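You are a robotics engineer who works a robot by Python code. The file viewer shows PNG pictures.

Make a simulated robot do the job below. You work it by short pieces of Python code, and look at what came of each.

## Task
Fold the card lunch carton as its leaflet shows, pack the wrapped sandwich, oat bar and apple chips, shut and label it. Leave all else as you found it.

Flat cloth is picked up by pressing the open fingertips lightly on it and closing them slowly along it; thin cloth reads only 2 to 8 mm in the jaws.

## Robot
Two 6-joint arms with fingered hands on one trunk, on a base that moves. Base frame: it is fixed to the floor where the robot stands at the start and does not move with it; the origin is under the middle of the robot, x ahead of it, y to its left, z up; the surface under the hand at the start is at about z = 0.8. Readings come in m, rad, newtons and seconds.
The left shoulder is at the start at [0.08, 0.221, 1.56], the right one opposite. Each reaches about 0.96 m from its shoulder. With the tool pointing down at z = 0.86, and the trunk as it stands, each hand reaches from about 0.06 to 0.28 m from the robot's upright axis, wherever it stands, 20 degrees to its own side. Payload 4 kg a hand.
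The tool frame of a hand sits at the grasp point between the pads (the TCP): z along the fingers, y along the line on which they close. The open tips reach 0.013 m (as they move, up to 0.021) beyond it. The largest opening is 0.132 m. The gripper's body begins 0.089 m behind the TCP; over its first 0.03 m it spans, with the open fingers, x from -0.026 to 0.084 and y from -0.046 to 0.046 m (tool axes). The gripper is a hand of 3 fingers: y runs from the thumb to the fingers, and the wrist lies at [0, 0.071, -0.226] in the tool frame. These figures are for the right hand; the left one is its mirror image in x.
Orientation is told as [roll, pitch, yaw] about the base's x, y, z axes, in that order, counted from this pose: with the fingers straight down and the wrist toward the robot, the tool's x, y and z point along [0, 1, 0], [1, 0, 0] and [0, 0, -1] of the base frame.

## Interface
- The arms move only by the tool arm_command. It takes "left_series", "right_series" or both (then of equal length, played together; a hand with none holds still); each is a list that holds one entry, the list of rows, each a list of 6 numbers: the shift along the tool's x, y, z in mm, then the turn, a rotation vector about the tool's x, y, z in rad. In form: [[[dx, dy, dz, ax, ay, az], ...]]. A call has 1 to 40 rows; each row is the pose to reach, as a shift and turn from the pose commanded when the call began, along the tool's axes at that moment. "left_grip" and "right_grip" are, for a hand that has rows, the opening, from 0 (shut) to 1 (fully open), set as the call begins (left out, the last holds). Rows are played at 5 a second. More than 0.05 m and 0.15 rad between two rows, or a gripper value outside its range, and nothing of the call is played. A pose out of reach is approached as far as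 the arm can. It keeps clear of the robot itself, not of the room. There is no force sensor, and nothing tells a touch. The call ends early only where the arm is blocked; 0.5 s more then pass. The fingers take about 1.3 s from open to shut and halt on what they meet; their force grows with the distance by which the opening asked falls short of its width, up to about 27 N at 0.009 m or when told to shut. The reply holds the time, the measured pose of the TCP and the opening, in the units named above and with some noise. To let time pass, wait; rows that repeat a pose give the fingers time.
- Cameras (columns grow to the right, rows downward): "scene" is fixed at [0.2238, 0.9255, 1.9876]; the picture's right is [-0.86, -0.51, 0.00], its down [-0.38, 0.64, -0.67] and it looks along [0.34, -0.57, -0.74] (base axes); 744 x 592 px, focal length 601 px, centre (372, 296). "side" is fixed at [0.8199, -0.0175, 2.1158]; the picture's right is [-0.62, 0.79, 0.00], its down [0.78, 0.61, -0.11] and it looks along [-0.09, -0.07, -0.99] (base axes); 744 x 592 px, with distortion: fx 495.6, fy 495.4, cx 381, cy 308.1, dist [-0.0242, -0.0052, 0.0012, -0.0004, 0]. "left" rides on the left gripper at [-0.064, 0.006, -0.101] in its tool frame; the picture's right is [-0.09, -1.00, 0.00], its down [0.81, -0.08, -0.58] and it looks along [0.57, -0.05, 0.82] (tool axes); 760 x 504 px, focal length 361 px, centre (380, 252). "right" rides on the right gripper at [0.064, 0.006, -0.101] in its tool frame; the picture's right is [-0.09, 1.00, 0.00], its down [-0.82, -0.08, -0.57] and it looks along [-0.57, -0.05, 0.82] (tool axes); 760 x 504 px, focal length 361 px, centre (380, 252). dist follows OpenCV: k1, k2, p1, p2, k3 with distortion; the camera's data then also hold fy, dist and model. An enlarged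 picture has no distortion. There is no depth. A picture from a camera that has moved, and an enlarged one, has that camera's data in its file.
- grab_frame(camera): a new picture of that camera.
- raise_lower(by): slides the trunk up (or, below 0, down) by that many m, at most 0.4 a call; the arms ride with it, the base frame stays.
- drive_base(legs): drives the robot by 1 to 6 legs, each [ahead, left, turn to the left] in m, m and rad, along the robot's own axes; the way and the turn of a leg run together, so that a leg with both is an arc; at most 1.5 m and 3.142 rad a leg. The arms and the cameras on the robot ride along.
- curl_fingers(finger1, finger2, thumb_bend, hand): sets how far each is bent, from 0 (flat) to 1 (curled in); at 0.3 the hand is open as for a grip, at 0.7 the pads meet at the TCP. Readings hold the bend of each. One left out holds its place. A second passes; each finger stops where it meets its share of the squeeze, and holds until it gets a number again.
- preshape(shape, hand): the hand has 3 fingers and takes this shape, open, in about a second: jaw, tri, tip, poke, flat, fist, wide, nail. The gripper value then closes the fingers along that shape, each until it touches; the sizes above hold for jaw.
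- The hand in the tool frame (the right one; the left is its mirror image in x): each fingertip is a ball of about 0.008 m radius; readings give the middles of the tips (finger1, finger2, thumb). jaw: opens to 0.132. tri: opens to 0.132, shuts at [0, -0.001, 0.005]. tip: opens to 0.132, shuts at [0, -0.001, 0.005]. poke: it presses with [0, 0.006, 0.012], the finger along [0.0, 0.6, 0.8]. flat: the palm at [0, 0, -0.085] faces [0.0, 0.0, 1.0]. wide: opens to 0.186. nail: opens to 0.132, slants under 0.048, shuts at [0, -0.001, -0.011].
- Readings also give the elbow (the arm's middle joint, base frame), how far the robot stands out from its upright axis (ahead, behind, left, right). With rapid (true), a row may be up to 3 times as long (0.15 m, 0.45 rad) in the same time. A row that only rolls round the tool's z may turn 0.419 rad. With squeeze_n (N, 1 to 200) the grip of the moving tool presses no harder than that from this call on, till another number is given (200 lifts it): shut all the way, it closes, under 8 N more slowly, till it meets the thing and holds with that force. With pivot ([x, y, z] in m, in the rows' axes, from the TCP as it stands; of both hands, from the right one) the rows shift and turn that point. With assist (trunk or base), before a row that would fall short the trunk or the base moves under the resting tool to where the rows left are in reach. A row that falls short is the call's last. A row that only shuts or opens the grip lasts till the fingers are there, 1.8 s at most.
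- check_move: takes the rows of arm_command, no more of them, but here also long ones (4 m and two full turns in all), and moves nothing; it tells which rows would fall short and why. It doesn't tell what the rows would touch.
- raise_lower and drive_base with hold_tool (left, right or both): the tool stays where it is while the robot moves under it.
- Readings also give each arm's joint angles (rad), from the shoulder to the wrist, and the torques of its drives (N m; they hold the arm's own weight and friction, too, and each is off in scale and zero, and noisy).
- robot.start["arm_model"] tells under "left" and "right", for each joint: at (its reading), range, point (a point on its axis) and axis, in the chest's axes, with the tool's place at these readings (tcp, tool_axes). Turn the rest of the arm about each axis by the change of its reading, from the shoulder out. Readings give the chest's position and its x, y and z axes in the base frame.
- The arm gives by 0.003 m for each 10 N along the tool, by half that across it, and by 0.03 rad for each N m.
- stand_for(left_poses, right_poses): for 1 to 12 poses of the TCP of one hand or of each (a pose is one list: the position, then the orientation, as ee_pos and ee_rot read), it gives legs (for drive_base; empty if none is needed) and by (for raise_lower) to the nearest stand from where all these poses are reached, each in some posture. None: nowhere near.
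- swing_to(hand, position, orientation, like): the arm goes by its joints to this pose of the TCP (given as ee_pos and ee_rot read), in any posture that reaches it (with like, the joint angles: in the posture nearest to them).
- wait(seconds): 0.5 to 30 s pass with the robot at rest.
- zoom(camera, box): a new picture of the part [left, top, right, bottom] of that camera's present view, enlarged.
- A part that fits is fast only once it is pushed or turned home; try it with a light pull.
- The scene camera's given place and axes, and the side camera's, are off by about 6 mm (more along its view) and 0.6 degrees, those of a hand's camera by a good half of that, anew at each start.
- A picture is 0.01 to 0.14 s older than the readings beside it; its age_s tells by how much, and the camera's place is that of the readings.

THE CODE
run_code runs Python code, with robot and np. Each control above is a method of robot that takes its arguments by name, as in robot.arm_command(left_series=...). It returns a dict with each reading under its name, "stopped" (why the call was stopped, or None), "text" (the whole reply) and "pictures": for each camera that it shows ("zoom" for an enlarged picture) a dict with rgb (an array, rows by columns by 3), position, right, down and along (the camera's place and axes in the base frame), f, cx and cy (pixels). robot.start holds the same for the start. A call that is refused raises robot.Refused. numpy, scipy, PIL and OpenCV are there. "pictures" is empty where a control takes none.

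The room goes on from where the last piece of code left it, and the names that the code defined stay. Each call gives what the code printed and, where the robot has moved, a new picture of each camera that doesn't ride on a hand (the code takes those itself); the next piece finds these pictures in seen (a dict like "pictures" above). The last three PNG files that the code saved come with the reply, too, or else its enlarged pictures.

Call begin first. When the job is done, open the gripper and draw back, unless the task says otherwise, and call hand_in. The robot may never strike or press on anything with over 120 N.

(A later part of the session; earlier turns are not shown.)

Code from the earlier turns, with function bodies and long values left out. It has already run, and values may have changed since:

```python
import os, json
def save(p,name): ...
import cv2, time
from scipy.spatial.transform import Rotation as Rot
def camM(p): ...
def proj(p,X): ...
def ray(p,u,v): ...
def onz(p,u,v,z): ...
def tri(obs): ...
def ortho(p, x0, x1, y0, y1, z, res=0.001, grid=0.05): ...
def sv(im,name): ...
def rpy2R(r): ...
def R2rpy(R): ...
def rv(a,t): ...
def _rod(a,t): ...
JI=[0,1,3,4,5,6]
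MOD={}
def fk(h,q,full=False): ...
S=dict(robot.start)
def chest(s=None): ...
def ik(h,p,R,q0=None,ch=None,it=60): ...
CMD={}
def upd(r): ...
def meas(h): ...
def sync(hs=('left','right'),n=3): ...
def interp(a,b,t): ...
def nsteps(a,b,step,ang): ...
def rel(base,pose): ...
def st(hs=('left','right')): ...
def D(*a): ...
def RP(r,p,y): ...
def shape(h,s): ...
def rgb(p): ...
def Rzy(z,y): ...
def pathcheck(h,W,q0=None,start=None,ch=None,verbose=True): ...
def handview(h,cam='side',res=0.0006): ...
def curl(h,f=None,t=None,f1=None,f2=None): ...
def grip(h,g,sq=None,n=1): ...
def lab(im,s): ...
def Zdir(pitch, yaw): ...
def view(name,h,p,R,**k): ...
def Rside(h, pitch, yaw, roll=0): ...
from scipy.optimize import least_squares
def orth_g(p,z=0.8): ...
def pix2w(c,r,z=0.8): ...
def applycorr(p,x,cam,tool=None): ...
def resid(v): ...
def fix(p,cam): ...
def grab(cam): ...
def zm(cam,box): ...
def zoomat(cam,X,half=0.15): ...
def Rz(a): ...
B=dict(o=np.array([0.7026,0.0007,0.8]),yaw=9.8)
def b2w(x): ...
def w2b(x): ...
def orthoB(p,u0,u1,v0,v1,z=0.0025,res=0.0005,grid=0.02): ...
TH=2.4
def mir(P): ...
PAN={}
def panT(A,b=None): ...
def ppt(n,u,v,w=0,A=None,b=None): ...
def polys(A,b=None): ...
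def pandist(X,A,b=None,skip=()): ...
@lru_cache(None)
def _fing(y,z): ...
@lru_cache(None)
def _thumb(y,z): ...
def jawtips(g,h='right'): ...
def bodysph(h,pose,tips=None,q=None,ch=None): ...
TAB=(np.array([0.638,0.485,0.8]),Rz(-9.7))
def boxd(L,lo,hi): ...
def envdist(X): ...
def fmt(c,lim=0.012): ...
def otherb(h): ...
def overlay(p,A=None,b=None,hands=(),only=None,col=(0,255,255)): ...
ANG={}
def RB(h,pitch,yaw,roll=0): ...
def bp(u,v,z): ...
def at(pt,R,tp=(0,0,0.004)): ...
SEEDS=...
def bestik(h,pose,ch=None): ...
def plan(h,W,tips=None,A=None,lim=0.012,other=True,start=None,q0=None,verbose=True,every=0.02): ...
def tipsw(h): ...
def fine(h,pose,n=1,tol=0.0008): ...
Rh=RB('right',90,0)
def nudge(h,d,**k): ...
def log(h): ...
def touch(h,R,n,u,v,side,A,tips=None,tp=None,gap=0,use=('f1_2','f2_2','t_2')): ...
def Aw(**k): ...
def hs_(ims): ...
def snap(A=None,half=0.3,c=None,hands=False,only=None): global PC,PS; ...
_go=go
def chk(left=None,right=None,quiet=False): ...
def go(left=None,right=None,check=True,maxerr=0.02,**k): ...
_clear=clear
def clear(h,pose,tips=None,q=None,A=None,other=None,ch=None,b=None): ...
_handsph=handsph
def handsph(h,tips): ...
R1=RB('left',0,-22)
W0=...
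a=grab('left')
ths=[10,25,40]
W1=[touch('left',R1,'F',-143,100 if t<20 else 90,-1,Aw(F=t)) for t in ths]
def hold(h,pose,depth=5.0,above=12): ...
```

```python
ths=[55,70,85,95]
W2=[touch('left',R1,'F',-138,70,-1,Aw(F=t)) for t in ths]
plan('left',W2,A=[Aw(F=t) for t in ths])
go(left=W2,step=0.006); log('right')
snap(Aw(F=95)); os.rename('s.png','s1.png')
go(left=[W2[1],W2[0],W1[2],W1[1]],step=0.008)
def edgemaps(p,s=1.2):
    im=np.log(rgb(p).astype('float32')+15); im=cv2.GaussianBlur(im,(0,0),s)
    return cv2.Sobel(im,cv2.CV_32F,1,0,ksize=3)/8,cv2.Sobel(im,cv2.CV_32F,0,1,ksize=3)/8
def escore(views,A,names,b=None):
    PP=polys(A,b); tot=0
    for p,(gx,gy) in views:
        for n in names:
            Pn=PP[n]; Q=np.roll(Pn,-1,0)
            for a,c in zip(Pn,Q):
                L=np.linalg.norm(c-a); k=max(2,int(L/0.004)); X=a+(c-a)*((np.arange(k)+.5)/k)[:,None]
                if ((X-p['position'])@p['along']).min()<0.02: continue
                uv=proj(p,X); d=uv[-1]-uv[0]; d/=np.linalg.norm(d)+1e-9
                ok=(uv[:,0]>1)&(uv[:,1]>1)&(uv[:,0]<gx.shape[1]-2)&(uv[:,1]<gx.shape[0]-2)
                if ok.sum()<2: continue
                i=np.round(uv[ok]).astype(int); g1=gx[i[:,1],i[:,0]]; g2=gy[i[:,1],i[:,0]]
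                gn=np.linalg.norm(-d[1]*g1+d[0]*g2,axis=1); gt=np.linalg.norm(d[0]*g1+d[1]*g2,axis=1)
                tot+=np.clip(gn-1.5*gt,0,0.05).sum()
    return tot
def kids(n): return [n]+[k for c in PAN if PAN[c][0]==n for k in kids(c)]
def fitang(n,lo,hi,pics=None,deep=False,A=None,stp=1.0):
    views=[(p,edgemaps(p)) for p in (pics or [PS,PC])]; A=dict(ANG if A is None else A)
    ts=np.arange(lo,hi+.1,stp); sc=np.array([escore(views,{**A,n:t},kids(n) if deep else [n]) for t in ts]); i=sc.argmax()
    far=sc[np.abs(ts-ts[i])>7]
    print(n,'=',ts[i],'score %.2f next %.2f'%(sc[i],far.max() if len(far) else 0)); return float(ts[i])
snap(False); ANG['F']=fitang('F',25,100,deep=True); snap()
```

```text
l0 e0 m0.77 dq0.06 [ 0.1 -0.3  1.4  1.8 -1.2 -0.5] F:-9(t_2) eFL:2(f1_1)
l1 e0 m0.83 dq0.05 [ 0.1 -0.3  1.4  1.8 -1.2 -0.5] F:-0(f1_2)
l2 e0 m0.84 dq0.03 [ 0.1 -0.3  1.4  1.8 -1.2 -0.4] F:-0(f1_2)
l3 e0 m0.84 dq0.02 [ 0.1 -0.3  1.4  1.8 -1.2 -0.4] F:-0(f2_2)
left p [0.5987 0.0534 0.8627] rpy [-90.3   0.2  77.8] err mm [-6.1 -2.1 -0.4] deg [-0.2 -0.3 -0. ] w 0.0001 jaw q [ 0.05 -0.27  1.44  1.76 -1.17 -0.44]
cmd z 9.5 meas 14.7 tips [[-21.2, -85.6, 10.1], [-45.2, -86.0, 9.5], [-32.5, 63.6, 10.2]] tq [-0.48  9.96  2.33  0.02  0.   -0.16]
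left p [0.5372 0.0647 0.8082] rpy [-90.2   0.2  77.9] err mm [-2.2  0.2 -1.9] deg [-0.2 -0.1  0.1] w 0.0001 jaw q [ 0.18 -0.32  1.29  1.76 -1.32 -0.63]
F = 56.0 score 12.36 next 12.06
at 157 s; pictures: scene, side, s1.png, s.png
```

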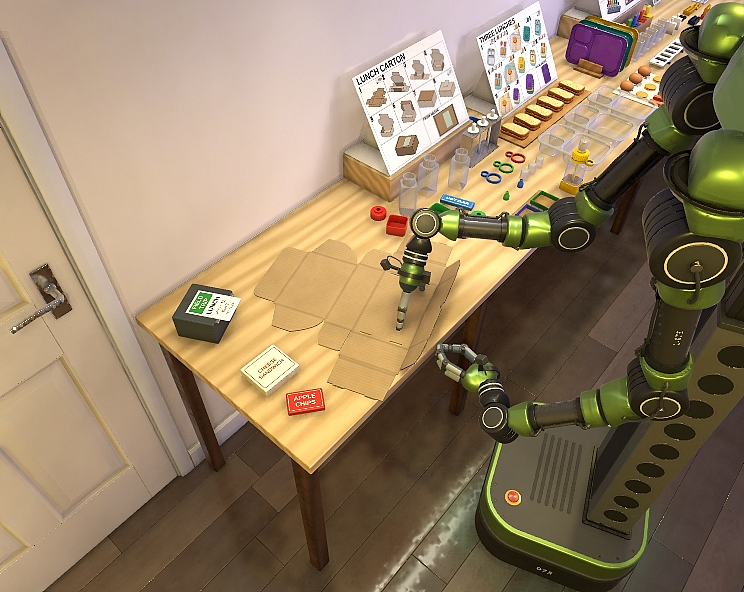

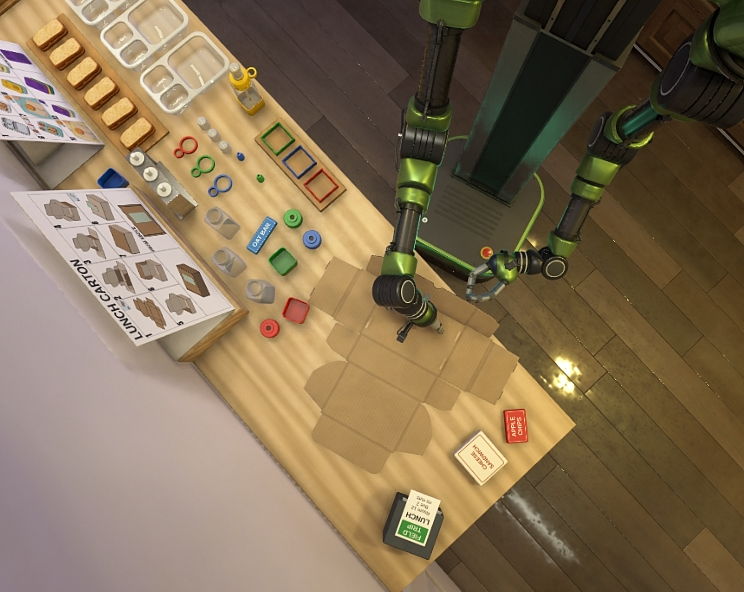

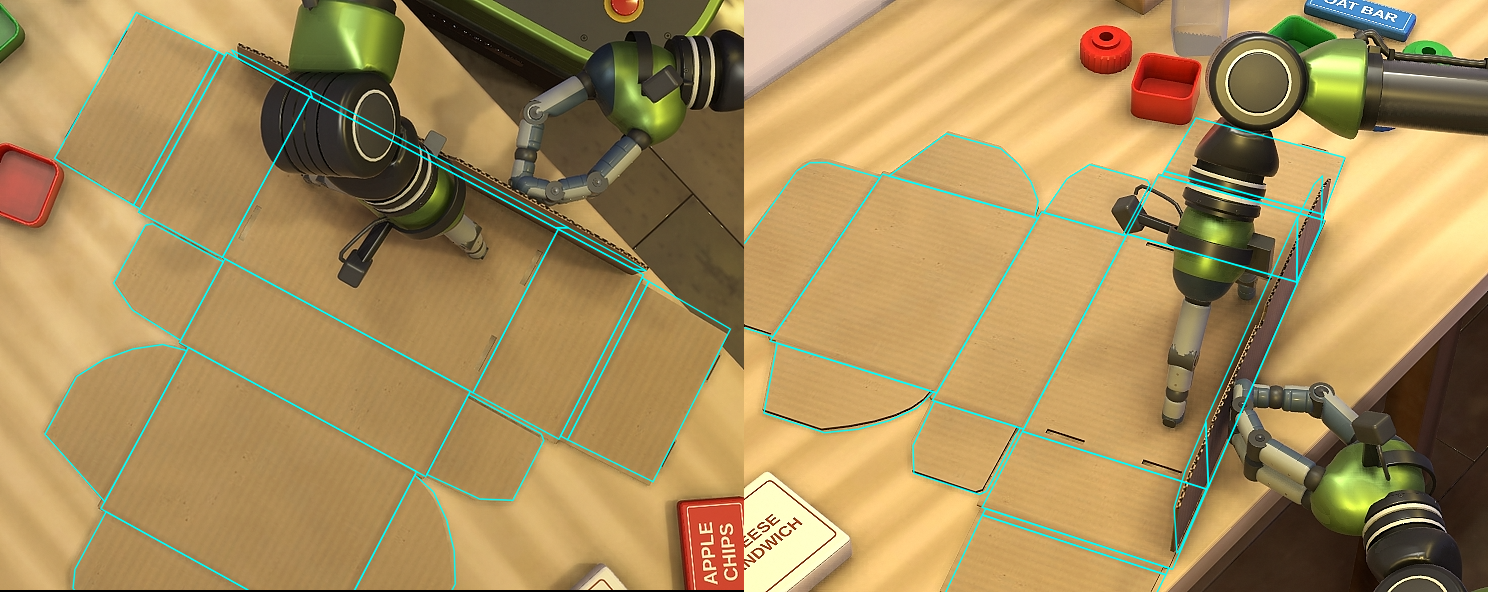

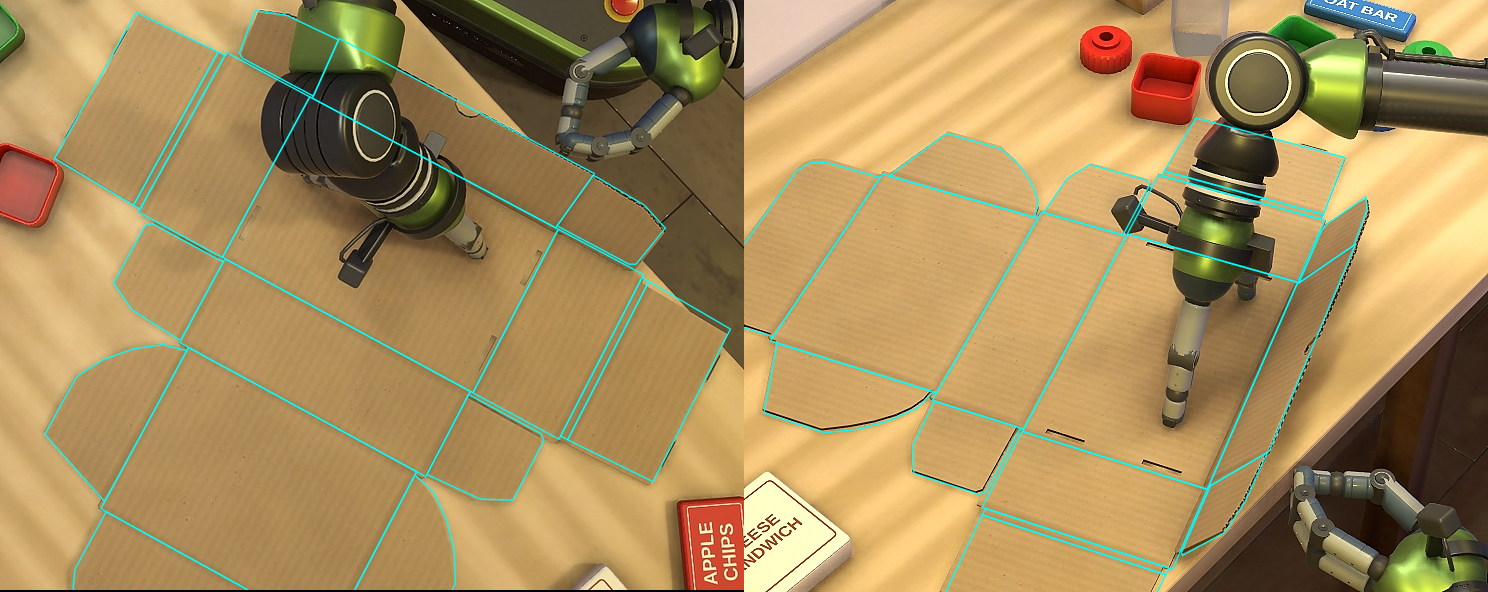

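```python
W=[at(bp(-185,125,10),R1),at(bp(-170,300,10),RB('left',15,-10)),at(bp(-150,340,40),RB('left',35,-10)),at(bp(-90,340,200),RB('left',50,-10))]
e,q=plan('left',W); go(left=W)
def carry(pose,b0,b1):
    dR=Rz(b1['yaw']-b0['yaw']); return (dR@(pose[0]-b0['o'])+b1['o'],dR@pose[1])
B1=dict(o=np.array([0.645,0.02,0.8]),yaw=-9.7)
Bs=[dict(o=B['o']+(B1['o']-B['o'])*t,yaw=B['yaw']+(B1['yaw']-B['yaw'])*t) for t in np.linspace(0.2,1,5)]
for b in Bs:
    PP=np.vstack(list(polys(ANG,b).values())); d=envdist(PP); print({k:round(v.min()*1000) for k,v in d.items() if v.min()<0.05 and k!='table'})
nudge('right',[0,0,1.5],quiet=True)
W=[carry(CMD['right'],B,b) for b in Bs]
e,q=plan('right',W,lim=-1); assert e<0.002
go(right=W,step=0.005,ang=0.03); log('right')
B.update(B1); snap()
```

```text
l0 e0 m0.48 dq0.10 [ 0.4 -0.4  1.3  1.6 -1.5 -0.6] 
l1 e0 m0.25 dq0.09 [ 1.  -0.3  1.5  1.3 -1.8 -0.3] body:11(elbow)
l2 e0 m0.20 dq0.18 [ 0.9 -0.2  1.7  1.1 -1.8  0.2] 
l3 e3 m0.00 dq0.09 [ 0.7  0.1  2.1  1.1 -2.   1. ] 
left p [0.5514 0.318  0.9964] rpy [-40.2   0.1  90. ] err mm [-2.1 -2.4 -6.7] deg [-0.1 -0.2  0.2] w 0.0001 jaw q [ 0.67  0.03  2.08  1.08 -2.01  1.02]
{'redcup': 33, 'chips': 17}
{'chips': 20}
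{'chips': 26}
{'sand': 44, 'chips': 32}
{'redcup': 36, 'sand': 37, 'chips': 40}
r0 e0 m0.64 dq0.08 [-0.3  0.3  1.3  0.7 -1.4  1.9] 
r1 e0 m0.69 dq0.09 [-0.4  0.3  1.4  0.6 -1.3  2. ] 
r2 e0 m0.73 dq0.09 [-0.4  0.2  1.4  0.6 -1.3  2.1] 
r3 e0 m0.78 dq0.09 [-0.4  0.2  1.5  0.6 -1.2  2.2] 
r4 e0 m0.71 dq0.10 [-0.5  0.2  1.5  0.5 -1.2  2.3] 
right p [0.6131 0.0148 0.8144] rpy [  0.5  -0.2 -99.4] err mm [ 4.3 -1.2  3.4] deg [-0.3 -0.4  0.4] w 0.1311 jaw q [-0.46  0.18  1.52  0.5  -1.2   2.29]
cmd z 11.0 meas 14.4 tips [[-99.0, -45.2, 8.9], [-121.0, -35.6, 8.7], [-60.7, 100.1, 9.7]] tq [-1.46  8.16  4.38  0.47 -0.53  0.39]
at 165 s; pictures: scene, side, s.png
```

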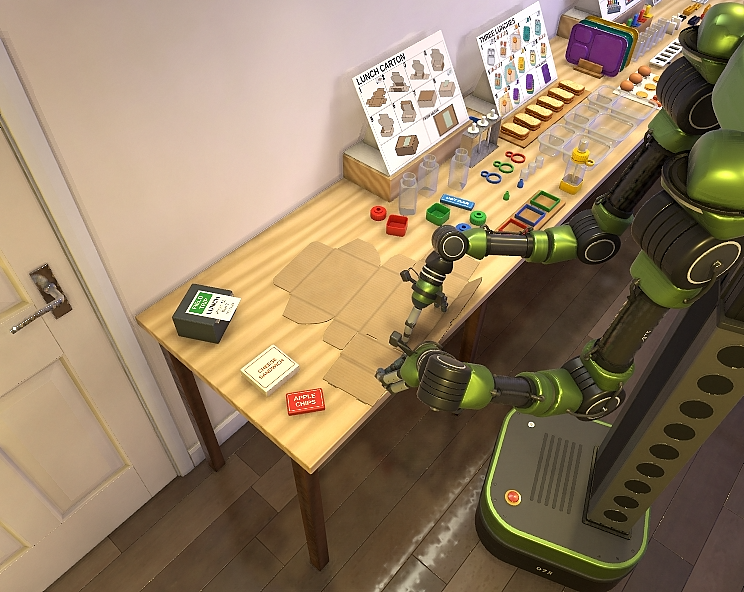

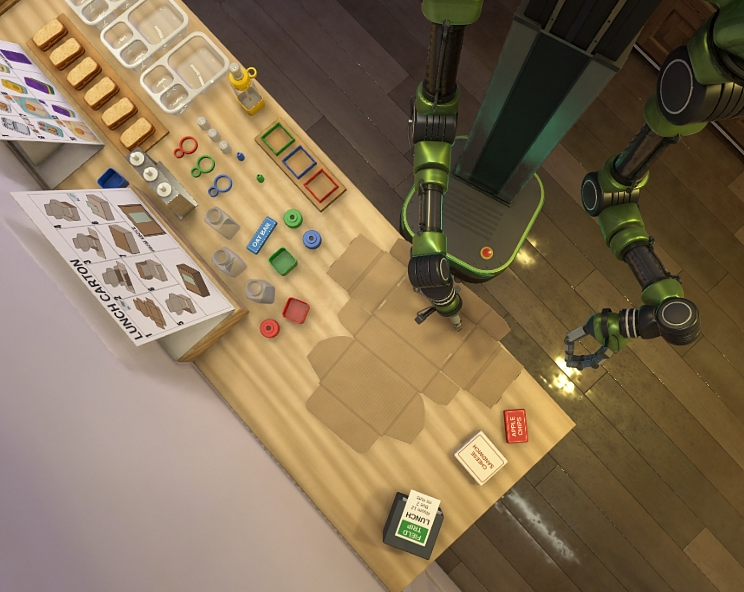

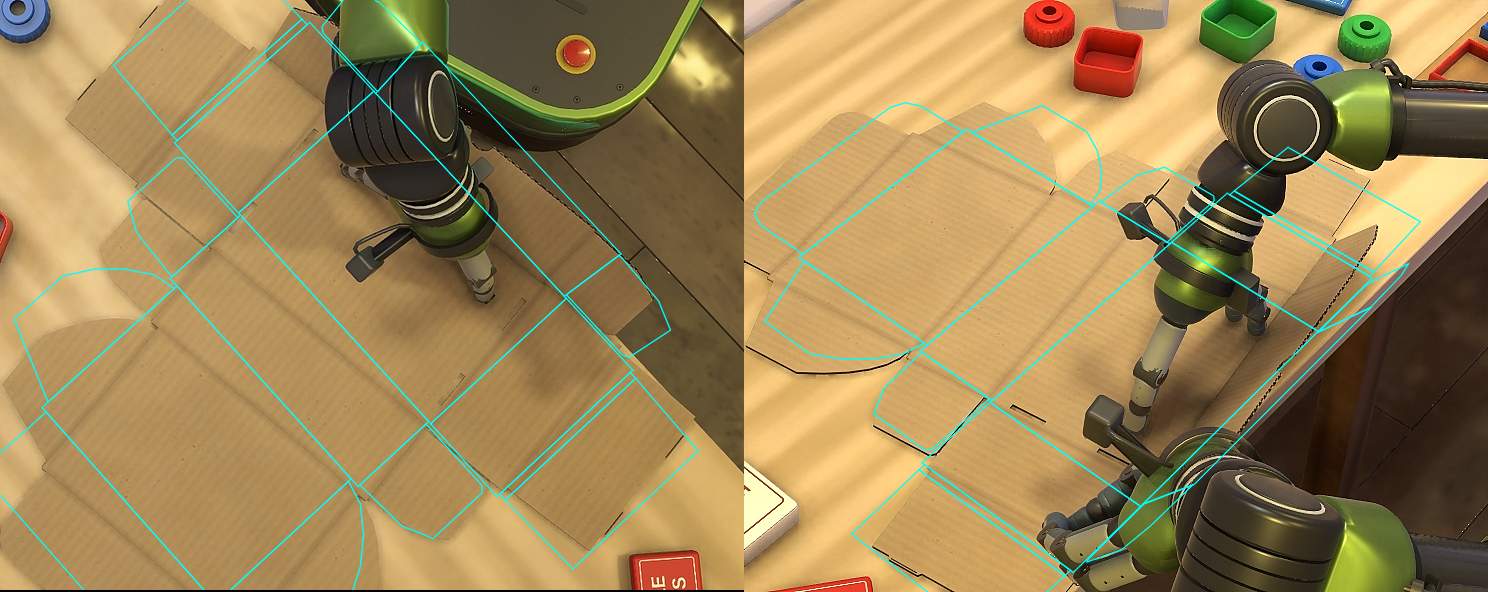

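```python
from scipy.optimize import minimize
def samples(A,names,b,ds=0.005):
    PP=polys(A,b); X=[];T=[]
    for n in names:
        Pn=PP[n]; Q=np.roll(Pn,-1,0)
        for a,c in zip(Pn,Q):
            L=np.linalg.norm(c-a); k=max(1,int(L/ds)); X.append(a+(c-a)*((np.arange(k)+.5)/k)[:,None]); T.append(np.tile((c-a)/L,(k,1)))
    return np.vstack(X),np.vstack(T)
def escoreX(views,X,T,cap=0.05):
    tot=0
    for p,(gx,gy) in views:
        ok=((X-p['position'])@p['along'])>0.02
        uv=proj(p,X); d=proj(p,X+T*0.002)-uv; d/=np.linalg.norm(d,axis=1)[:,None]+1e-9
        m=uv.astype('float32')[None]
        g1=cv2.remap(gx,m[...,0],m[...,1],cv2.INTER_LINEAR)[0]; g2=cv2.remap(gy,m[...,0],m[...,1],cv2.INTER_LINEAR)[0]
        gn=np.linalg.norm(-d[:,1:]*g1+d[:,:1]*g2,axis=1); gt=np.linalg.norm(d[:,:1]*g1+d[:,1:]*g2,axis=1)
        tot+=(np.clip(gn-1.5*gt,0,cap)*ok).sum()
    return tot
def escore(views,A,names,b=None): return escoreX(views,*samples(A,names,b,0.004))
def fitB(names=None,pics=None,rng=0.01,arng=3,guess=None):
    names=names or list(PAN); pics=pics or [PS,PC]
    if guess is not None: B['o']=np.array([guess[0],guess[1],0.8]); B['yaw']=guess[2]
    X,T=samples(ANG,names,dict(o=np.zeros(3),yaw=0))
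    def f(x,views,cap): R=Rz(x[2]); return -escoreX(views,X@R.T+[x[0]/1000,x[1]/1000,0.8],T@R.T,cap)
    v1=[(p,edgemaps(p,2.5)) for p in pics]; v2=[(p,edgemaps(p,1.2)) for p in pics]
    x0=np.array([B['o'][0]*1000,B['o'][1]*1000,B['yaw']]); g=np.arange(-rng*1000,rng*1000+.1,2.5)
    c=[(f(x0+[a,b,t],v1,0.012),a,b,t) for a in g for b in g for t in np.arange(-arng,arng+.1,1.0)]
    x=x0+min(c)[1:]
    s=minimize(f,x,args=(v2,0.025),method='Nelder-Mead',options=dict(initial_simplex=np.vstack([x,x+np.diag([1.5,1.5,0.5])]),xatol=0.05,fatol=1e-3))
    B['o']=np.array([s.x[0]/1000,s.x[1]/1000,0.8]); B['yaw']=float(s.x[2]); print('B',np.round(s.x,1),'score %.1f'%-s.fun)
a=onz(PS,430,425,0.802); b=onz(PS,214,247,0.802); print(a,b)
yaw=np.degrees(np.arctan2(-(a-b)[0],(a-b)[1])); o=(a+b)/2-Rz(yaw)@[0.077,0,0]
fitB(guess=(o[0],o[1],yaw)); snap()
def tabx(P): return ((np.atleast_2d(P)-TAB[0])@TAB[1])[:,0]
for n,(u,v) in dict(FL=(-77,118),FR=(-77,-118),iL=(-71,282),iR=(-71,-282)).items(): print(n,tabx(bp(u,v,0)))
```

```text
[0.74204822 0.12398535 0.802     ] [ 0.7362034  -0.10705394  0.802     ]
B [665.7   5.5  -1.6] score 41.7
FL [0.01516216]
FR [0.04850538]
iL [-0.00206874]
iR [0.07761591]
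at 165 s; pictures: s.png
```

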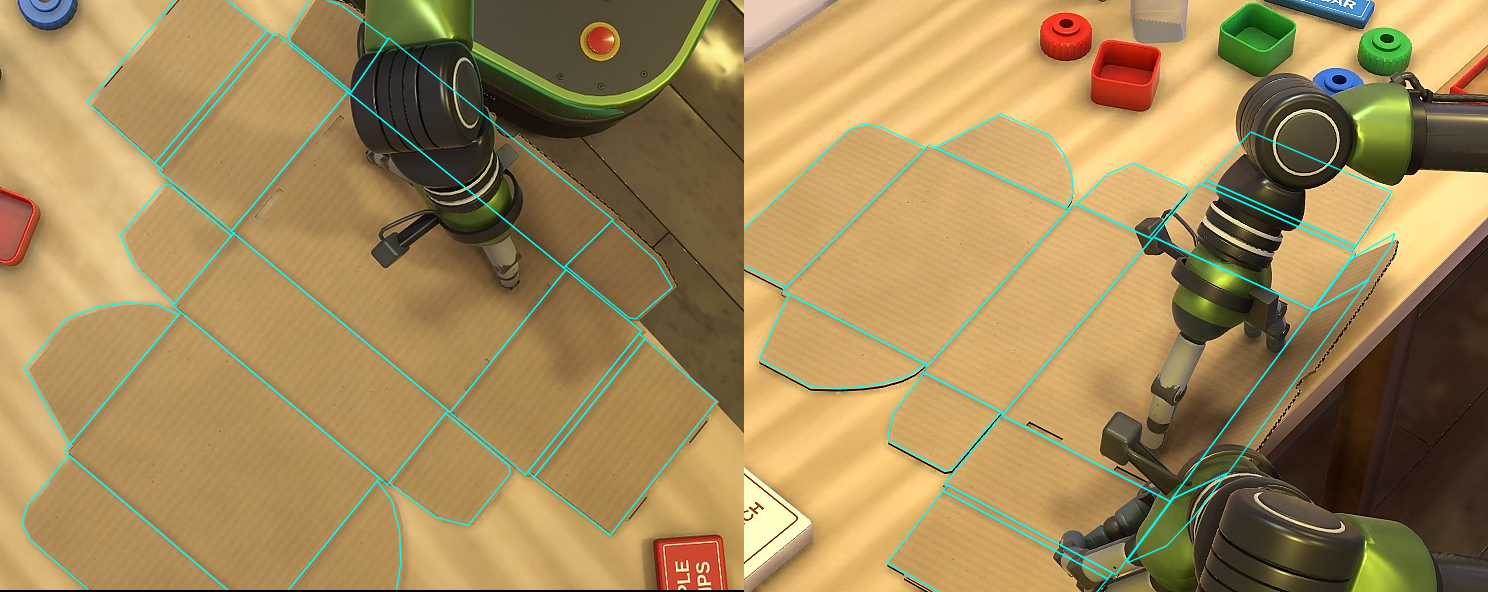

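```python
ANG['F']=fitang('F',40,70,deep=True)
src2='''
def fkw(h,q,ch):
    p,R=fk(h,q); return ch[0]+ch[1]@p, ch[1]@R
def solve(h,tips,tp,target,A,Rpref=None,q0=None,ch=None,other=None,wR=1.0,wq=0.3,marg=0.008,free=0.012,slope=0.25,skip=(),extra=None,jm=0.2,nfev=25,tabm=None):
    """joint angles that put tool point tp at target, clear of all else"""
    ch=ch or chest(); tp=np.array(tp,float); C,r0,l0=handsph(h,tips); rng=MOD[h]['rng'][JI]
    dist=np.linalg.norm(C-tp,axis=1); need=np.r_[np.minimum(marg,(dist-free)*slope),[0.02]*18]; need[:len(C)][np.isin(l0,['wrist','neck','cam','tag'])]=max(marg,0.012)
    T=panT(A); q0=np.array(q0,float)
    def f(x):
        q=q0.copy(); q[JI]=x; pose=fkw(h,q,ch); X,r,l=bodysph(h,pose,tips,q,ch)
        d=np.min([v for k,v in envdist(X).items() if k not in skip]+list(fastpan(X,T,skip)),axis=0)-r
        out=[(pose[0]+pose[1]@tp-target)*2000,np.maximum(0,need-d)*400]
        if other is not None: out.append(np.maximum(0,0.025-((np.linalg.norm(X[:,None]-other[0][None],axis=2)-other[1][None]).min(1)-r))*200)
        if Rpref is not None: out.append(wR*Rot.from_matrix(pose[1]@Rpref.T).as_rotvec())
        out.append(wq*(x-q0[JI])); out.append(np.maximum(0,jm-np.minimum(x-rng[:,0],rng[:,1]-x))*20); out.append([max(0,0.35-abs(x[4]))*10,max(0,0.3-x[2])*20])
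        e=fk(h,q,True)[2][2:3]; out.append(np.maximum(0,0.015-(boxd(e,[-0.25,-0.08,-2],[0.02,0.08,0])-0.065))*300)
        if extra: out.append(np.atleast_1d(extra(pose)))
        return np.concatenate(out)
    if Rpref is not None:
        qi,e,m=ik(h,np.array(target)-Rpref@tp,Rpref,q0,ch)
    else: qi=q0
    s=least_squares(f,np.clip(qi[JI],rng[:,0]+1e-3,rng[:,1]-1e-3),bounds=(rng[:,0],rng[:,1]),max_nfev=nfev,diff_step=None)
    q=q0.copy(); q[JI]=s.x; pose=fkw(h,q,ch)
    return (np.array(target)-pose[1]@tp,pose[1]),q,float(s.cost)
_PG={n:(np.array(v[3],float)/1000,np.roll(np.array(v[3],float)/1000,-1,0)-np.array(v[3],float)/1000) for n,v in PAN.items()}
def fastpan(X,T,skip=()):
    for n,(Pn,E) in _PG.items():
        if n in skip: continue
        L=(X-T[n][1])@T[n][0]
        d=L[:,None,:2]-Pn[None]; t=np.clip((d*E).sum(2)/(E*E).sum(1),0,1); dd=np.sqrt(((d-t[...,None]*E)**2).sum(2).min(1))
        cr=E[None,:,0]*d[...,1]-E[None,:,1]*d[...,0]; ins=(cr>=0).all(1)|(cr<=0).all(1)
        yield np.hypot(np.where(ins,0,dd),L[:,2])-TH/2000
def desc(pose):
    Rb=Rz(B['yaw']).T@pose[1]; z=Rb[:,2]
    return 'p%s z%s y%s'%(np.round(w2b(pose[0])*1000).astype(int),np.round(z,2),np.round(Rb[:,1],2))
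def RZY(z,y): return Rz(B['yaw'])@Rzy(z,y)
def stand(d,zc,v=0,yaw=0):
    c=bp(-d*1000,v*1000,0); c[2]=zc; return (c,Rz(B['yaw']+yaw))
'''
exec(src2)
def Rtilt(yaw,tilt,thumb_low=True):
    # hand pointing along 'yaw' (blank frame), 'tilt' deg from straight down; thumb on the low side
    a=np.radians(yaw); t=np.radians(tilt); d=np.array([np.cos(a),np.sin(a),0]); z=d*np.sin(t)-np.array([0,0,np.cos(t)]); y=d*np.cos(t)+np.array([0,0,np.sin(t)])
    return RZY(z,y if thumb_low else -y)
tp=jawtips(0.5)
for d,zc in[(0.48,1.4),(0.42,1.4),(0.42,1.5),(0.36,1.4),(0.36,1.5)]:
    ch=stand(d,zc); out=[]
    for nm,h,pose in[('th-90','left',at(bp(245,185,10),Rtilt(-90,40),tp[2])),('th-70','left',at(bp(245,185,10),Rtilt(-70,40),tp[2])),('fi-90','left',at(bp(245,185,10),Rtilt(-90,35,False),tp[0])),('fi-60','left',at(bp(245,185,10),Rtilt(-60,35,False),tp[0])),
        ('hold','right',at(bp(35,-10,10),RB('right',90,0))),('hold2','right',at(bp(-20,-90,10),Rtilt(70,50,False)))]:
        o=bestik(h,pose,ch); out.append('%s:%s'%(nm,'%.2f'%o[2] if o[1]<0.001 else 'X%.0f'%(o[1]*1000)))
    print(d,zc,out)
```

```text
F = 52.0 score 13.02 next 8.44
0.48 1.4 ['th-90:X16', 'th-70:0.41', 'fi-90:X71', 'fi-60:X3', 'hold:0.55', 'hold2:0.54']
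0.42 1.4 ['th-90:0.51', 'th-70:0.45', 'fi-90:X21', 'fi-60:0.79', 'hold:0.55', 'hold2:0.49']
0.42 1.5 ['th-90:X18', 'th-70:0.22', 'fi-90:X78', 'fi-60:X20', 'hold:0.78', 'hold2:0.48']
0.36 1.4 ['th-90:0.37', 'th-70:0.34', 'fi-90:0.30', 'fi-60:0.74', 'hold:0.57', 'hold2:0.40']
0.36 1.5 ['th-90:0.72', 'th-70:0.66', 'fi-90:X34', 'fi-60:0.63', 'hold:0.81', 'hold2:0.41']
at 165 s; pictures: none, as the robot has not moved
```

```python
CMD['right']=(CMD['right'][0]+[0,0,0.004],CMD['right'][1])
CMD['right']=(CMD['right'][0]-[0,0,0.004],CMD['right'][1])
nudge('right',[0,0,10],quiet=True); sync('right',1)
W=[(CMD['right'][0]+[0.02,0,0.03],CMD['right'][1]),at(bp(-20,-60,150),RB('right',70,0)),at(bp(-60,-200,230),RB('right',55,0))]
e,q=plan('right',W); go(right=W)
def driveto(x,y,yaw,hold=None):
    x0,y0,t0=S['robot x, y, heading']; d=Rz(np.degrees(t0)).T@[x-x0,y-y0,0]; dt=np.radians(yaw)-t0
    legs=[]
    if np.hypot(*d[:2])>0.003: legs.append([float(d[0]),float(d[1]),0.0])
    if abs(dt)>0.01: legs.append([0.0,0.0,float(dt)])
    if not legs: return
    kw=dict(legs=legs)
    if hold: kw['hold_tool']=hold
    r=upd(robot.drive_base(**kw)); print('drive',r['stopped'],S['robot x, y, heading']); sync(n=2)
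def trunk(zc):
    r=upd(robot.raise_lower(by=float(zc-S['chest position'][2]))); print('trunk',r['stopped'],S['chest position']); sync(n=2)
trunk(1.42)
driveto(0.15,0.05,-1.6)
driveto(0.267,0.047,-1.6); st()
```

```text
r0 e0 m0.69 dq0.04 [-0.4  0.2  1.5  0.5 -1.3  2.3] 
r1 e0 m0.56 dq0.08 [-0.4  0.1  2.   0.4 -1.4  2.1] 
r2 e0 m0.07 dq0.06 [-0.1 -0.2  2.5  0.5 -1.5  1.8] 
right p [ 0.5975 -0.1939  1.0341] rpy [ 35.   -0.1 -91.6] err mm [-0.4 -1.2  0.8] deg [-0.1  0.1 -0. ] w 0.132 jaw q [-0.07 -0.24  2.51  0.53 -1.52  1.79]
trunk None [0.1223, -0.1101, 1.4152]
drive None [0.1497, 0.0419, -0.023]
drive None [0.2656, 0.0514, -0.024]
left p [0.7694 0.3904 1.015 ] rpy [-40.2  -0.1  79.1] err mm [ 0.1  0.  -0.1] deg [0. 0. 0.] w 0.0001 jaw q [ 0.67  0.03  2.09  1.08 -2.01  1.03]
right p [ 0.7184 -0.1194  1.0512] rpy [ 3.520e+01  1.000e-01 -1.023e+02] err mm [ 0.1  0.  -0.1] deg [-0. -0. -0.] w 0.132 jaw q [-0.07 -0.23  2.52  0.53 -1.53  1.79]
at 179 s; pictures: scene, side
```

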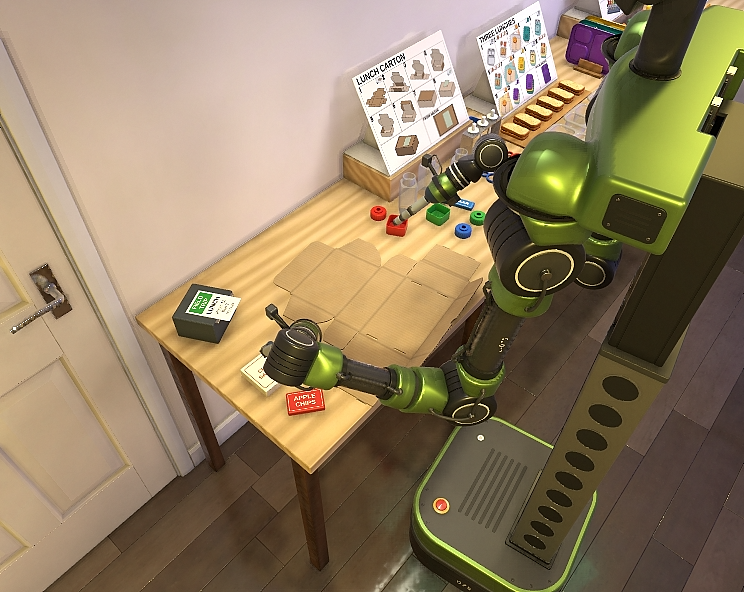

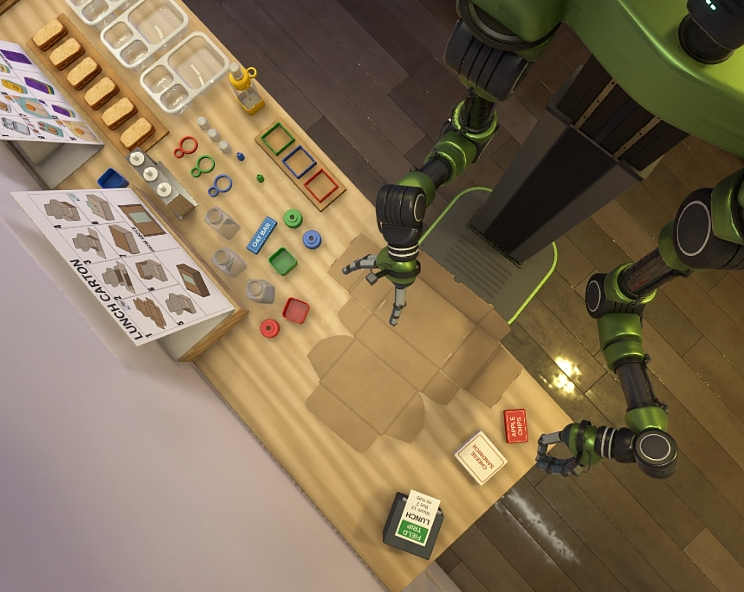

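```python
snap(False); fitB(rng=0.003,arng=1); ANG['F']=fitang('F',40,70,deep=True)
tipsH=jawtips(0.8)
A135=Aw(K=132,lid=8)
res=[]
for (yaw,pitch) in[(0,45),(30,45),(60,45),(90,45)]:
  for (tu,tv) in[(-25,20),(-50,-20)]:
    def ex(pose):
        w=w2b(np.array(tipsH[1])@pose[1].T+pose[0]); return [(w[2]-0.010)*1000, max(0,-0.025-w[0])*300]
    pose,q,c=solve('right',tipsH,tipsH[2],bp(tu,tv,10),A135,RB('right',pitch,yaw),S['right_joint angles'],skip=('base','SR','table'),extra=ex,marg=0.012,wq=0.05)
    print(yaw,pitch,tu,tv,'cost %.2f'%c,desc(pose),np.round(w2b(np.array(tipsH)@pose[1].T+pose[0])*1000).tolist(),np.round(q[JI],1),fmt(clear('right',pose,tipsH,q,A135),0.025)); res.append((pose,q))
```

```text
B [664.5   5.4  -1.8] score 47.6
F = 52.0 score 16.20 next 10.62
0 45 -25 20 cost 153.36 p[-28 -41  17] z[ 0.74 -0.05 -0.67] y[-0.   -1.    0.08] [[-17.0, -102.0, 27.0], [-33.0, -103.0, 10.0], [-25.0, 20.0, 10.0]] [-0.6 -0.6  1.9  0.4 -0.4  1.6] lid:-16(cam) base:-1(t_2) table:2(t_2) tuck:2(wrist) F:2(palm) SR:8(f2_2) eFR:23(f2_0)
0 45 -50 -20 cost 114.90 p[-37 -80  17] z[ 0.67  0.12 -0.73] y[ 0.25 -0.96  0.07] [[-10.0, -135.0, 26.0], [-26.0, -141.0, 10.0], [-50.0, -20.0, 10.0]] [-0.1 -0.6  2.   0.9 -1.   0.7] lid:-13(cam) base:-1(t_2) SR:-0(f2_2) tuck:1(cam) table:2(t_2) wR:5(cam) F:9(palm) eFR:15(palm)
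30 45 -25 20 cost 139.35 p[ -5 -38  16] z[ 0.72  0.25 -0.65] y[ 0.37 -0.93  0.05] [[28.0, -90.0, 25.0], [14.0, -97.0, 6.0], [-25.0, 20.0, 10.0]] [-0.1 -0.5  1.9  1.  -1.   0.6] lid:-12(cam) F:-8(tag) base:-4(f2_2) table:-2(f2_2) tuck:5(wrist) wR:7(neck) K:11(f1_2) SR:12(f2_2) eFR:16(tag) eKR:17(f1_1)
30 45 -50 -20 cost 104.18 p[-28 -77  17] z[ 0.63  0.22 -0.74] y[ 0.4  -0.91  0.07] [[7.0, -128.0, 26.0], [-9.0, -136.0, 10.0], [-50.0, -20.0, 10.0]] [ 0.  -0.5  2.   0.9 -1.3  0.6] lid:-12(cam) base:-1(t_2) SR:-0(f2_2) wR:1(cam) table:2(t_2) tuck:3(cam) F:13(t_0) eFR:16(tag) eKR:25(f1_2)
60 45 -25 20 cost 129.50 p[33  1 17] z[ 0.17  0.38 -0.91] y[ 0.96 -0.29  0.06] [[95.0, -5.0, 21.0], [89.0, -26.0, 11.0], [-25.0, 20.0, 10.0]] [-0.2  0.   1.6  0.7 -2.   0.5] lid:-10(t_0) base:-1(t_2) table:2(t_2) K:6(f2_2) tuck:15(fore) wR:23(tag)
60 45 -50 -20 cost 1070.55 p[  0 -55  17] z[ 0.43  0.58 -0.69] y[ 0.84 -0.54  0.06] [[57.0, -78.0, 26.0], [49.0, -93.0, 9.0], [-50.0, -20.0, 10.0]] [ 0.1 -0.2  1.7  0.9 -1.8  0.2] wR:-32(neck) K:-7(f1_2) lid:-5(palm) eKR:-3(f2_0) base:-2(f2_2) table:0(f2_2) SR:14(f2_2) F:18(t_2)
90 45 -25 20 cost 129.53 p[33  1 17] z[ 0.17  0.38 -0.91] y[ 0.96 -0.29  0.06] [[95.0, -5.0, 21.0], [89.0, -26.0, 11.0], [-25.0, 20.0, 10.0]] [-0.2  0.   1.6  0.7 -2.   0.5] lid:-10(t_0) base:-1(t_2) table:2(t_2) K:6(f2_2) tuck:15(fore) wR:23(tag)
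90 45 -50 -20 cost 333.86 p[  6 -42  23] z[ 0.24  0.27 -0.93] y[ 0.93 -0.34  0.14] [[67.0, -51.0, 31.0], [61.0, -72.0, 23.0], [-50.0, -20.0, 10.0]] [-0.2 -0.1  1.8  0.6 -2.   0.5] lid:-18(palm) K:-7(f2_2) wR:-1(tag) base:-1(t_2) table:2(t_2) F:19(t_2) tuck:22(palm)
at 179 s; pictures: s.png
```

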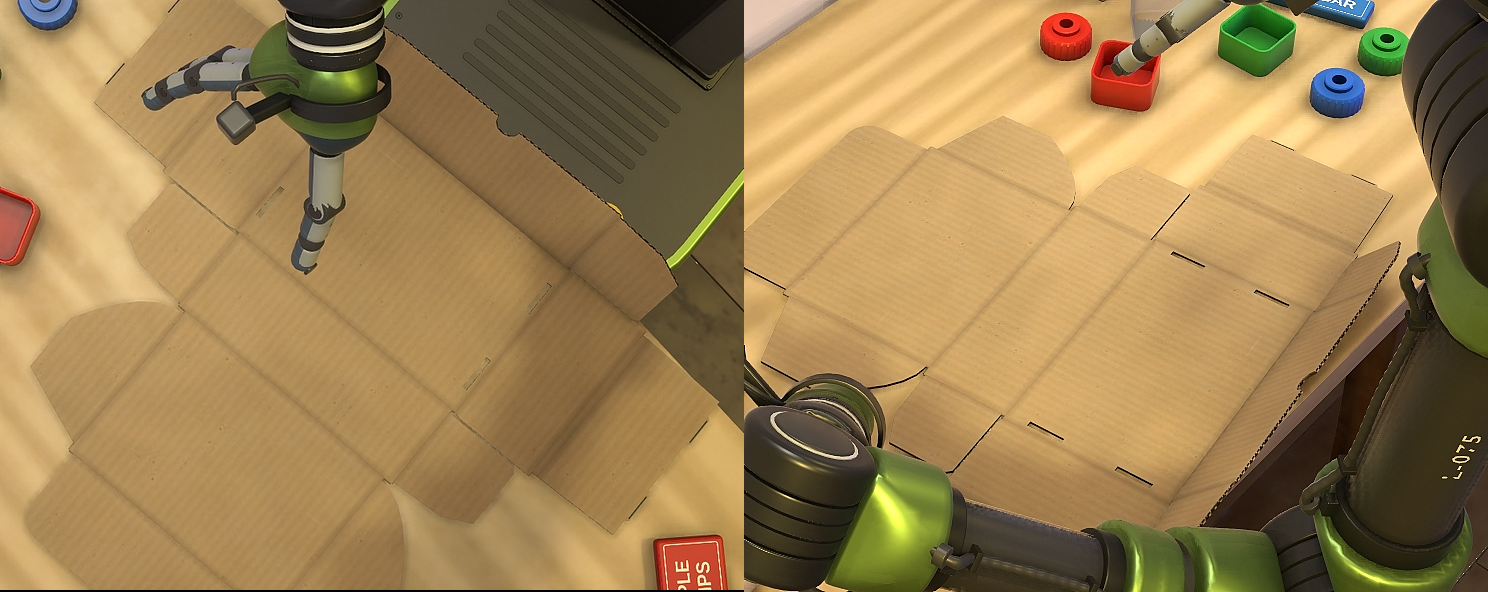

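```python
Rh=RB('right',90,0)
W=[at(bp(10,-50,130),RB('right',75,0)),at(bp(-5,-10,40),Rh)]
e,q=plan('right',W); assert e<0.002; go(right=W)
hold('right',at(bp(-5,-10,10.5),Rh),depth=7)
grip('left',0.5); TL=S['left_fingertips']
Rn=Rtilt(-80,40)
W=[at(bp(170,330,190),RB('left',55,-15)),at(bp(235,230,120),Rn,TL[2]),at(bp(245,197,30),Rn,TL[2])]
e,q=plan('left',W,lim=0.03); print(chk(left=W))
```

```text
r0 e0 m0.09 dq0.04 [-0.2 -0.2  2.2  0.6 -1.6  1.9] 
r1 e0 m0.39 dq0.07 [-0.3 -0.1  1.9  0.7 -1.5  1.9] 
right p [ 0.6578 -0.0022  0.8452] rpy [  0.1  -0.3 -91.7] err mm [-1.4  2.3  1.2] deg [-0.3 -0.   0.1] w 0.132 jaw q [-0.33 -0.14  1.92  0.65 -1.52  1.96]
right p [ 0.661  -0.0037  0.826 ] rpy [  0.5   0.1 -91.8] err mm [ 1.8  0.8 -0.5] deg [ 0.  -0.5 -0. ] w 0.132 jaw q [-0.32 -0.14  1.86  0.66 -1.48  1.91]
cmd z 7.5 meas 13.5 tips [[9.8, -84.2, 9.0], [-14.4, -84.6, 8.4], [-2.2, 65.2, 9.7]] tq [-0.4   2.69  1.08 -0.61  0.4  -0.34]
left grip 0.5 [[-0.0119, 0.0413, 0.0045], [0.0118, 0.041, 0.0046], [0.0007, -0.0422, 0.0038]] [0.5, 0.5, 0.5] 0.0665 None
l0 e0 m0.02 dq0.06 [ 0.4  0.2  1.9  1.  -1.9  1.1] 
l1 e72 m0.00 dq0.13 [ 0.1  0.5  1.4  0.  -1.9 -1.5] 
l2 e0 m0.19 dq0.07 [-0.   0.5  1.1  0.  -1.6 -1.4] table:21(t_2) wL:25(t_2)
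[('left hand would fall short', 'row 2, 3 (row 2: joint 5 at its end (1 is at the shoulder); short by 0.137 m and 2.269 rad; another posture of the arm reaches the last pose; with assist the robot looks for a place from which the rows are in reach)')]
False
at 187 s; pictures: scene, side
```

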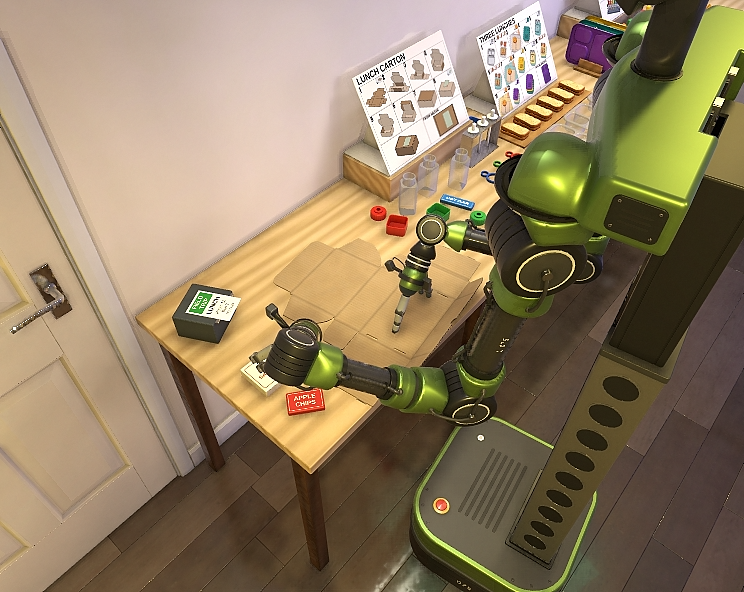

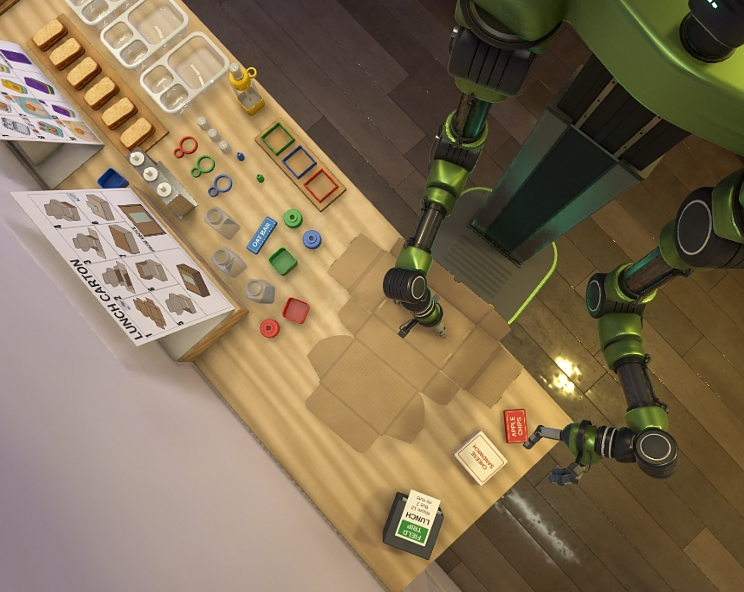

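```python
def jpath(h,goal,q1=None,q0=None,start=None,dq=0.2,lift=0.0):
    ch=chest(); q0=np.array(q0 if q0 is not None else S[h+'_joint angles'],float); start=start or CMD[h]
    if q1 is None:
        c=[ik(h,*goal,s) for s in [q0]+SEEDS]; c=[o for o in c if o[1]<0.001]
        q1=min(c,key=lambda o:np.abs(o[0]-q0).max())[0]
    off=start[0]-fkw(h,q0,ch)[0]; n=max(1,int(np.ceil(np.abs(q1-q0).max()/dq))); W=[]
    for i in range(1,n):
        t=i/n; p,R=fkw(h,q0+(q1-q0)*t,ch); W.append((p+off*(1-t)+[0,0,lift*np.sin(np.pi*t)],R))
    return W+[goal]
def plan1(h,W,tips=None,A=None,lim=0.03,other=True,start=None,q0=None):
    """summary over the whole path"""
    if isinstance(W,tuple): W=[W]
    cur=start or CMD[h]; q=np.array(q0 if q0 is not None else S[h+'_joint angles']); ob=otherb(h) if other is True else other
    best={};e_=0;m_=9;dq=0
    for w in W:
        k=nsteps(cur,w,0.015,0.1)
        for j in range(k):
            pose=interp(cur,w,(j+1)/k); q1,e,m=ik(h,*pose,q); e_=max(e_,e); m_=min(m_,m); dq=max(dq,np.abs(q1-q).max()); q=q1
            for n,v in clear(h,pose,tips,q,A,ob).items():
                if n not in best or v[0]<best[n][0]: best[n]=v
        cur=w
    print('%s e%.0f m%.2f dq%.2f'%(h[0],e_*1000,m_,dq),np.round(q[JI],1),fmt(best,lim))
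    return e_,min(v[0] for v in best.values()),q
def travel(h,W,need=0.01,tips=None,A=None,**k):
    e,c,q=plan1(h,W,tips,A)
    if e>0.004 or c<need: raise RuntimeError('path not clear')
    return go(**{h:W},**k)
W=jpath('left',at(bp(235,230,120),Rn,TL[2]))+[at(bp(245,197,30),Rn,TL[2])]
travel('left',W)
fine('left',at(bp(245,197,18),Rn,TL[2]),2); log('left')
for i in range(6):
    nudge('left',[0,0,-1.7],quiet=True); log('left')
snap(half=0.12,c=bp(245,190,20)); save(grab('left'),'a.png')
```

```text
l e0 m0.01 dq0.10 [-0.   0.5  1.1  0.  -1.6 -1.4] table:21(t_2) wL:25(t_2)
left p [0.9167 0.1672 0.8592] rpy [  0.2 -40.  -81.8] err mm [-2.4  2.2 -0.8] deg [-0.  -0.2  0.1] w 0.0665 jaw q [-0.    0.49  1.13  0.   -1.61 -1.4 ]
left p [0.9205 0.1651 0.8494] rpy [ -0.3 -40.2 -81.6] err mm [1.4 0.1 1.4] deg [-0.3  0.2 -0. ] w 0.0665 jaw q [-0.    0.51  1.07  0.   -1.58 -1.4 ]
cmd z 48.0 meas 49.4 tips [[245.3, 131.6, 72.7], [268.6, 135.9, 72.3], [246.3, 197.0, 19.2]] tq [ 9.000e-02  1.707e+01  6.200e+00  4.400e-01 -1.000e-02  2.000e-02]
cmd z 46.3 meas 48.5 tips [[244.8, 132.4, 71.8], [268.1, 136.7, 71.4], [245.7, 197.8, 18.3]] tq [-0.65 16.18  6.43  0.52  0.29  0.17]
cmd z 44.6 meas 47.3 tips [[243.5, 130.5, 70.6], [266.8, 134.8, 70.2], [244.4, 195.9, 17.1]] tq [ 0.16 16.97  5.91  0.54  0.23  0.07]
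cmd z 42.9 meas 44.7 tips [[244.4, 131.9, 68.0], [267.7, 136.2, 67.6], [245.4, 197.3, 14.5]] tq [-0.54 16.38  7.34  0.44  0.11  0.08]
cmd z 41.2 meas 43.2 tips [[245.5, 130.2, 66.5], [268.8, 134.5, 66.1], [246.6, 195.6, 13.0]] tq [-0.58 16.97  6.44  0.53  0.17  0.11]
cmd z 39.5 meas 41.5 tips [[246.5, 131.4, 64.8], [269.8, 135.7, 64.4], [247.4, 196.7, 11.3]] tq [-0.44 16.96  6.56  0.45  0.24  0.07]
cmd z 37.8 meas 40.5 tips [[247.0, 131.7, 63.8], [270.3, 136.0, 63.4], [248.0, 197.1, 10.3]] tq [ 0.1  16.63  5.78  0.45  0.18  0.03]
at 202 s; pictures: scene, side, s.png, a.png
```

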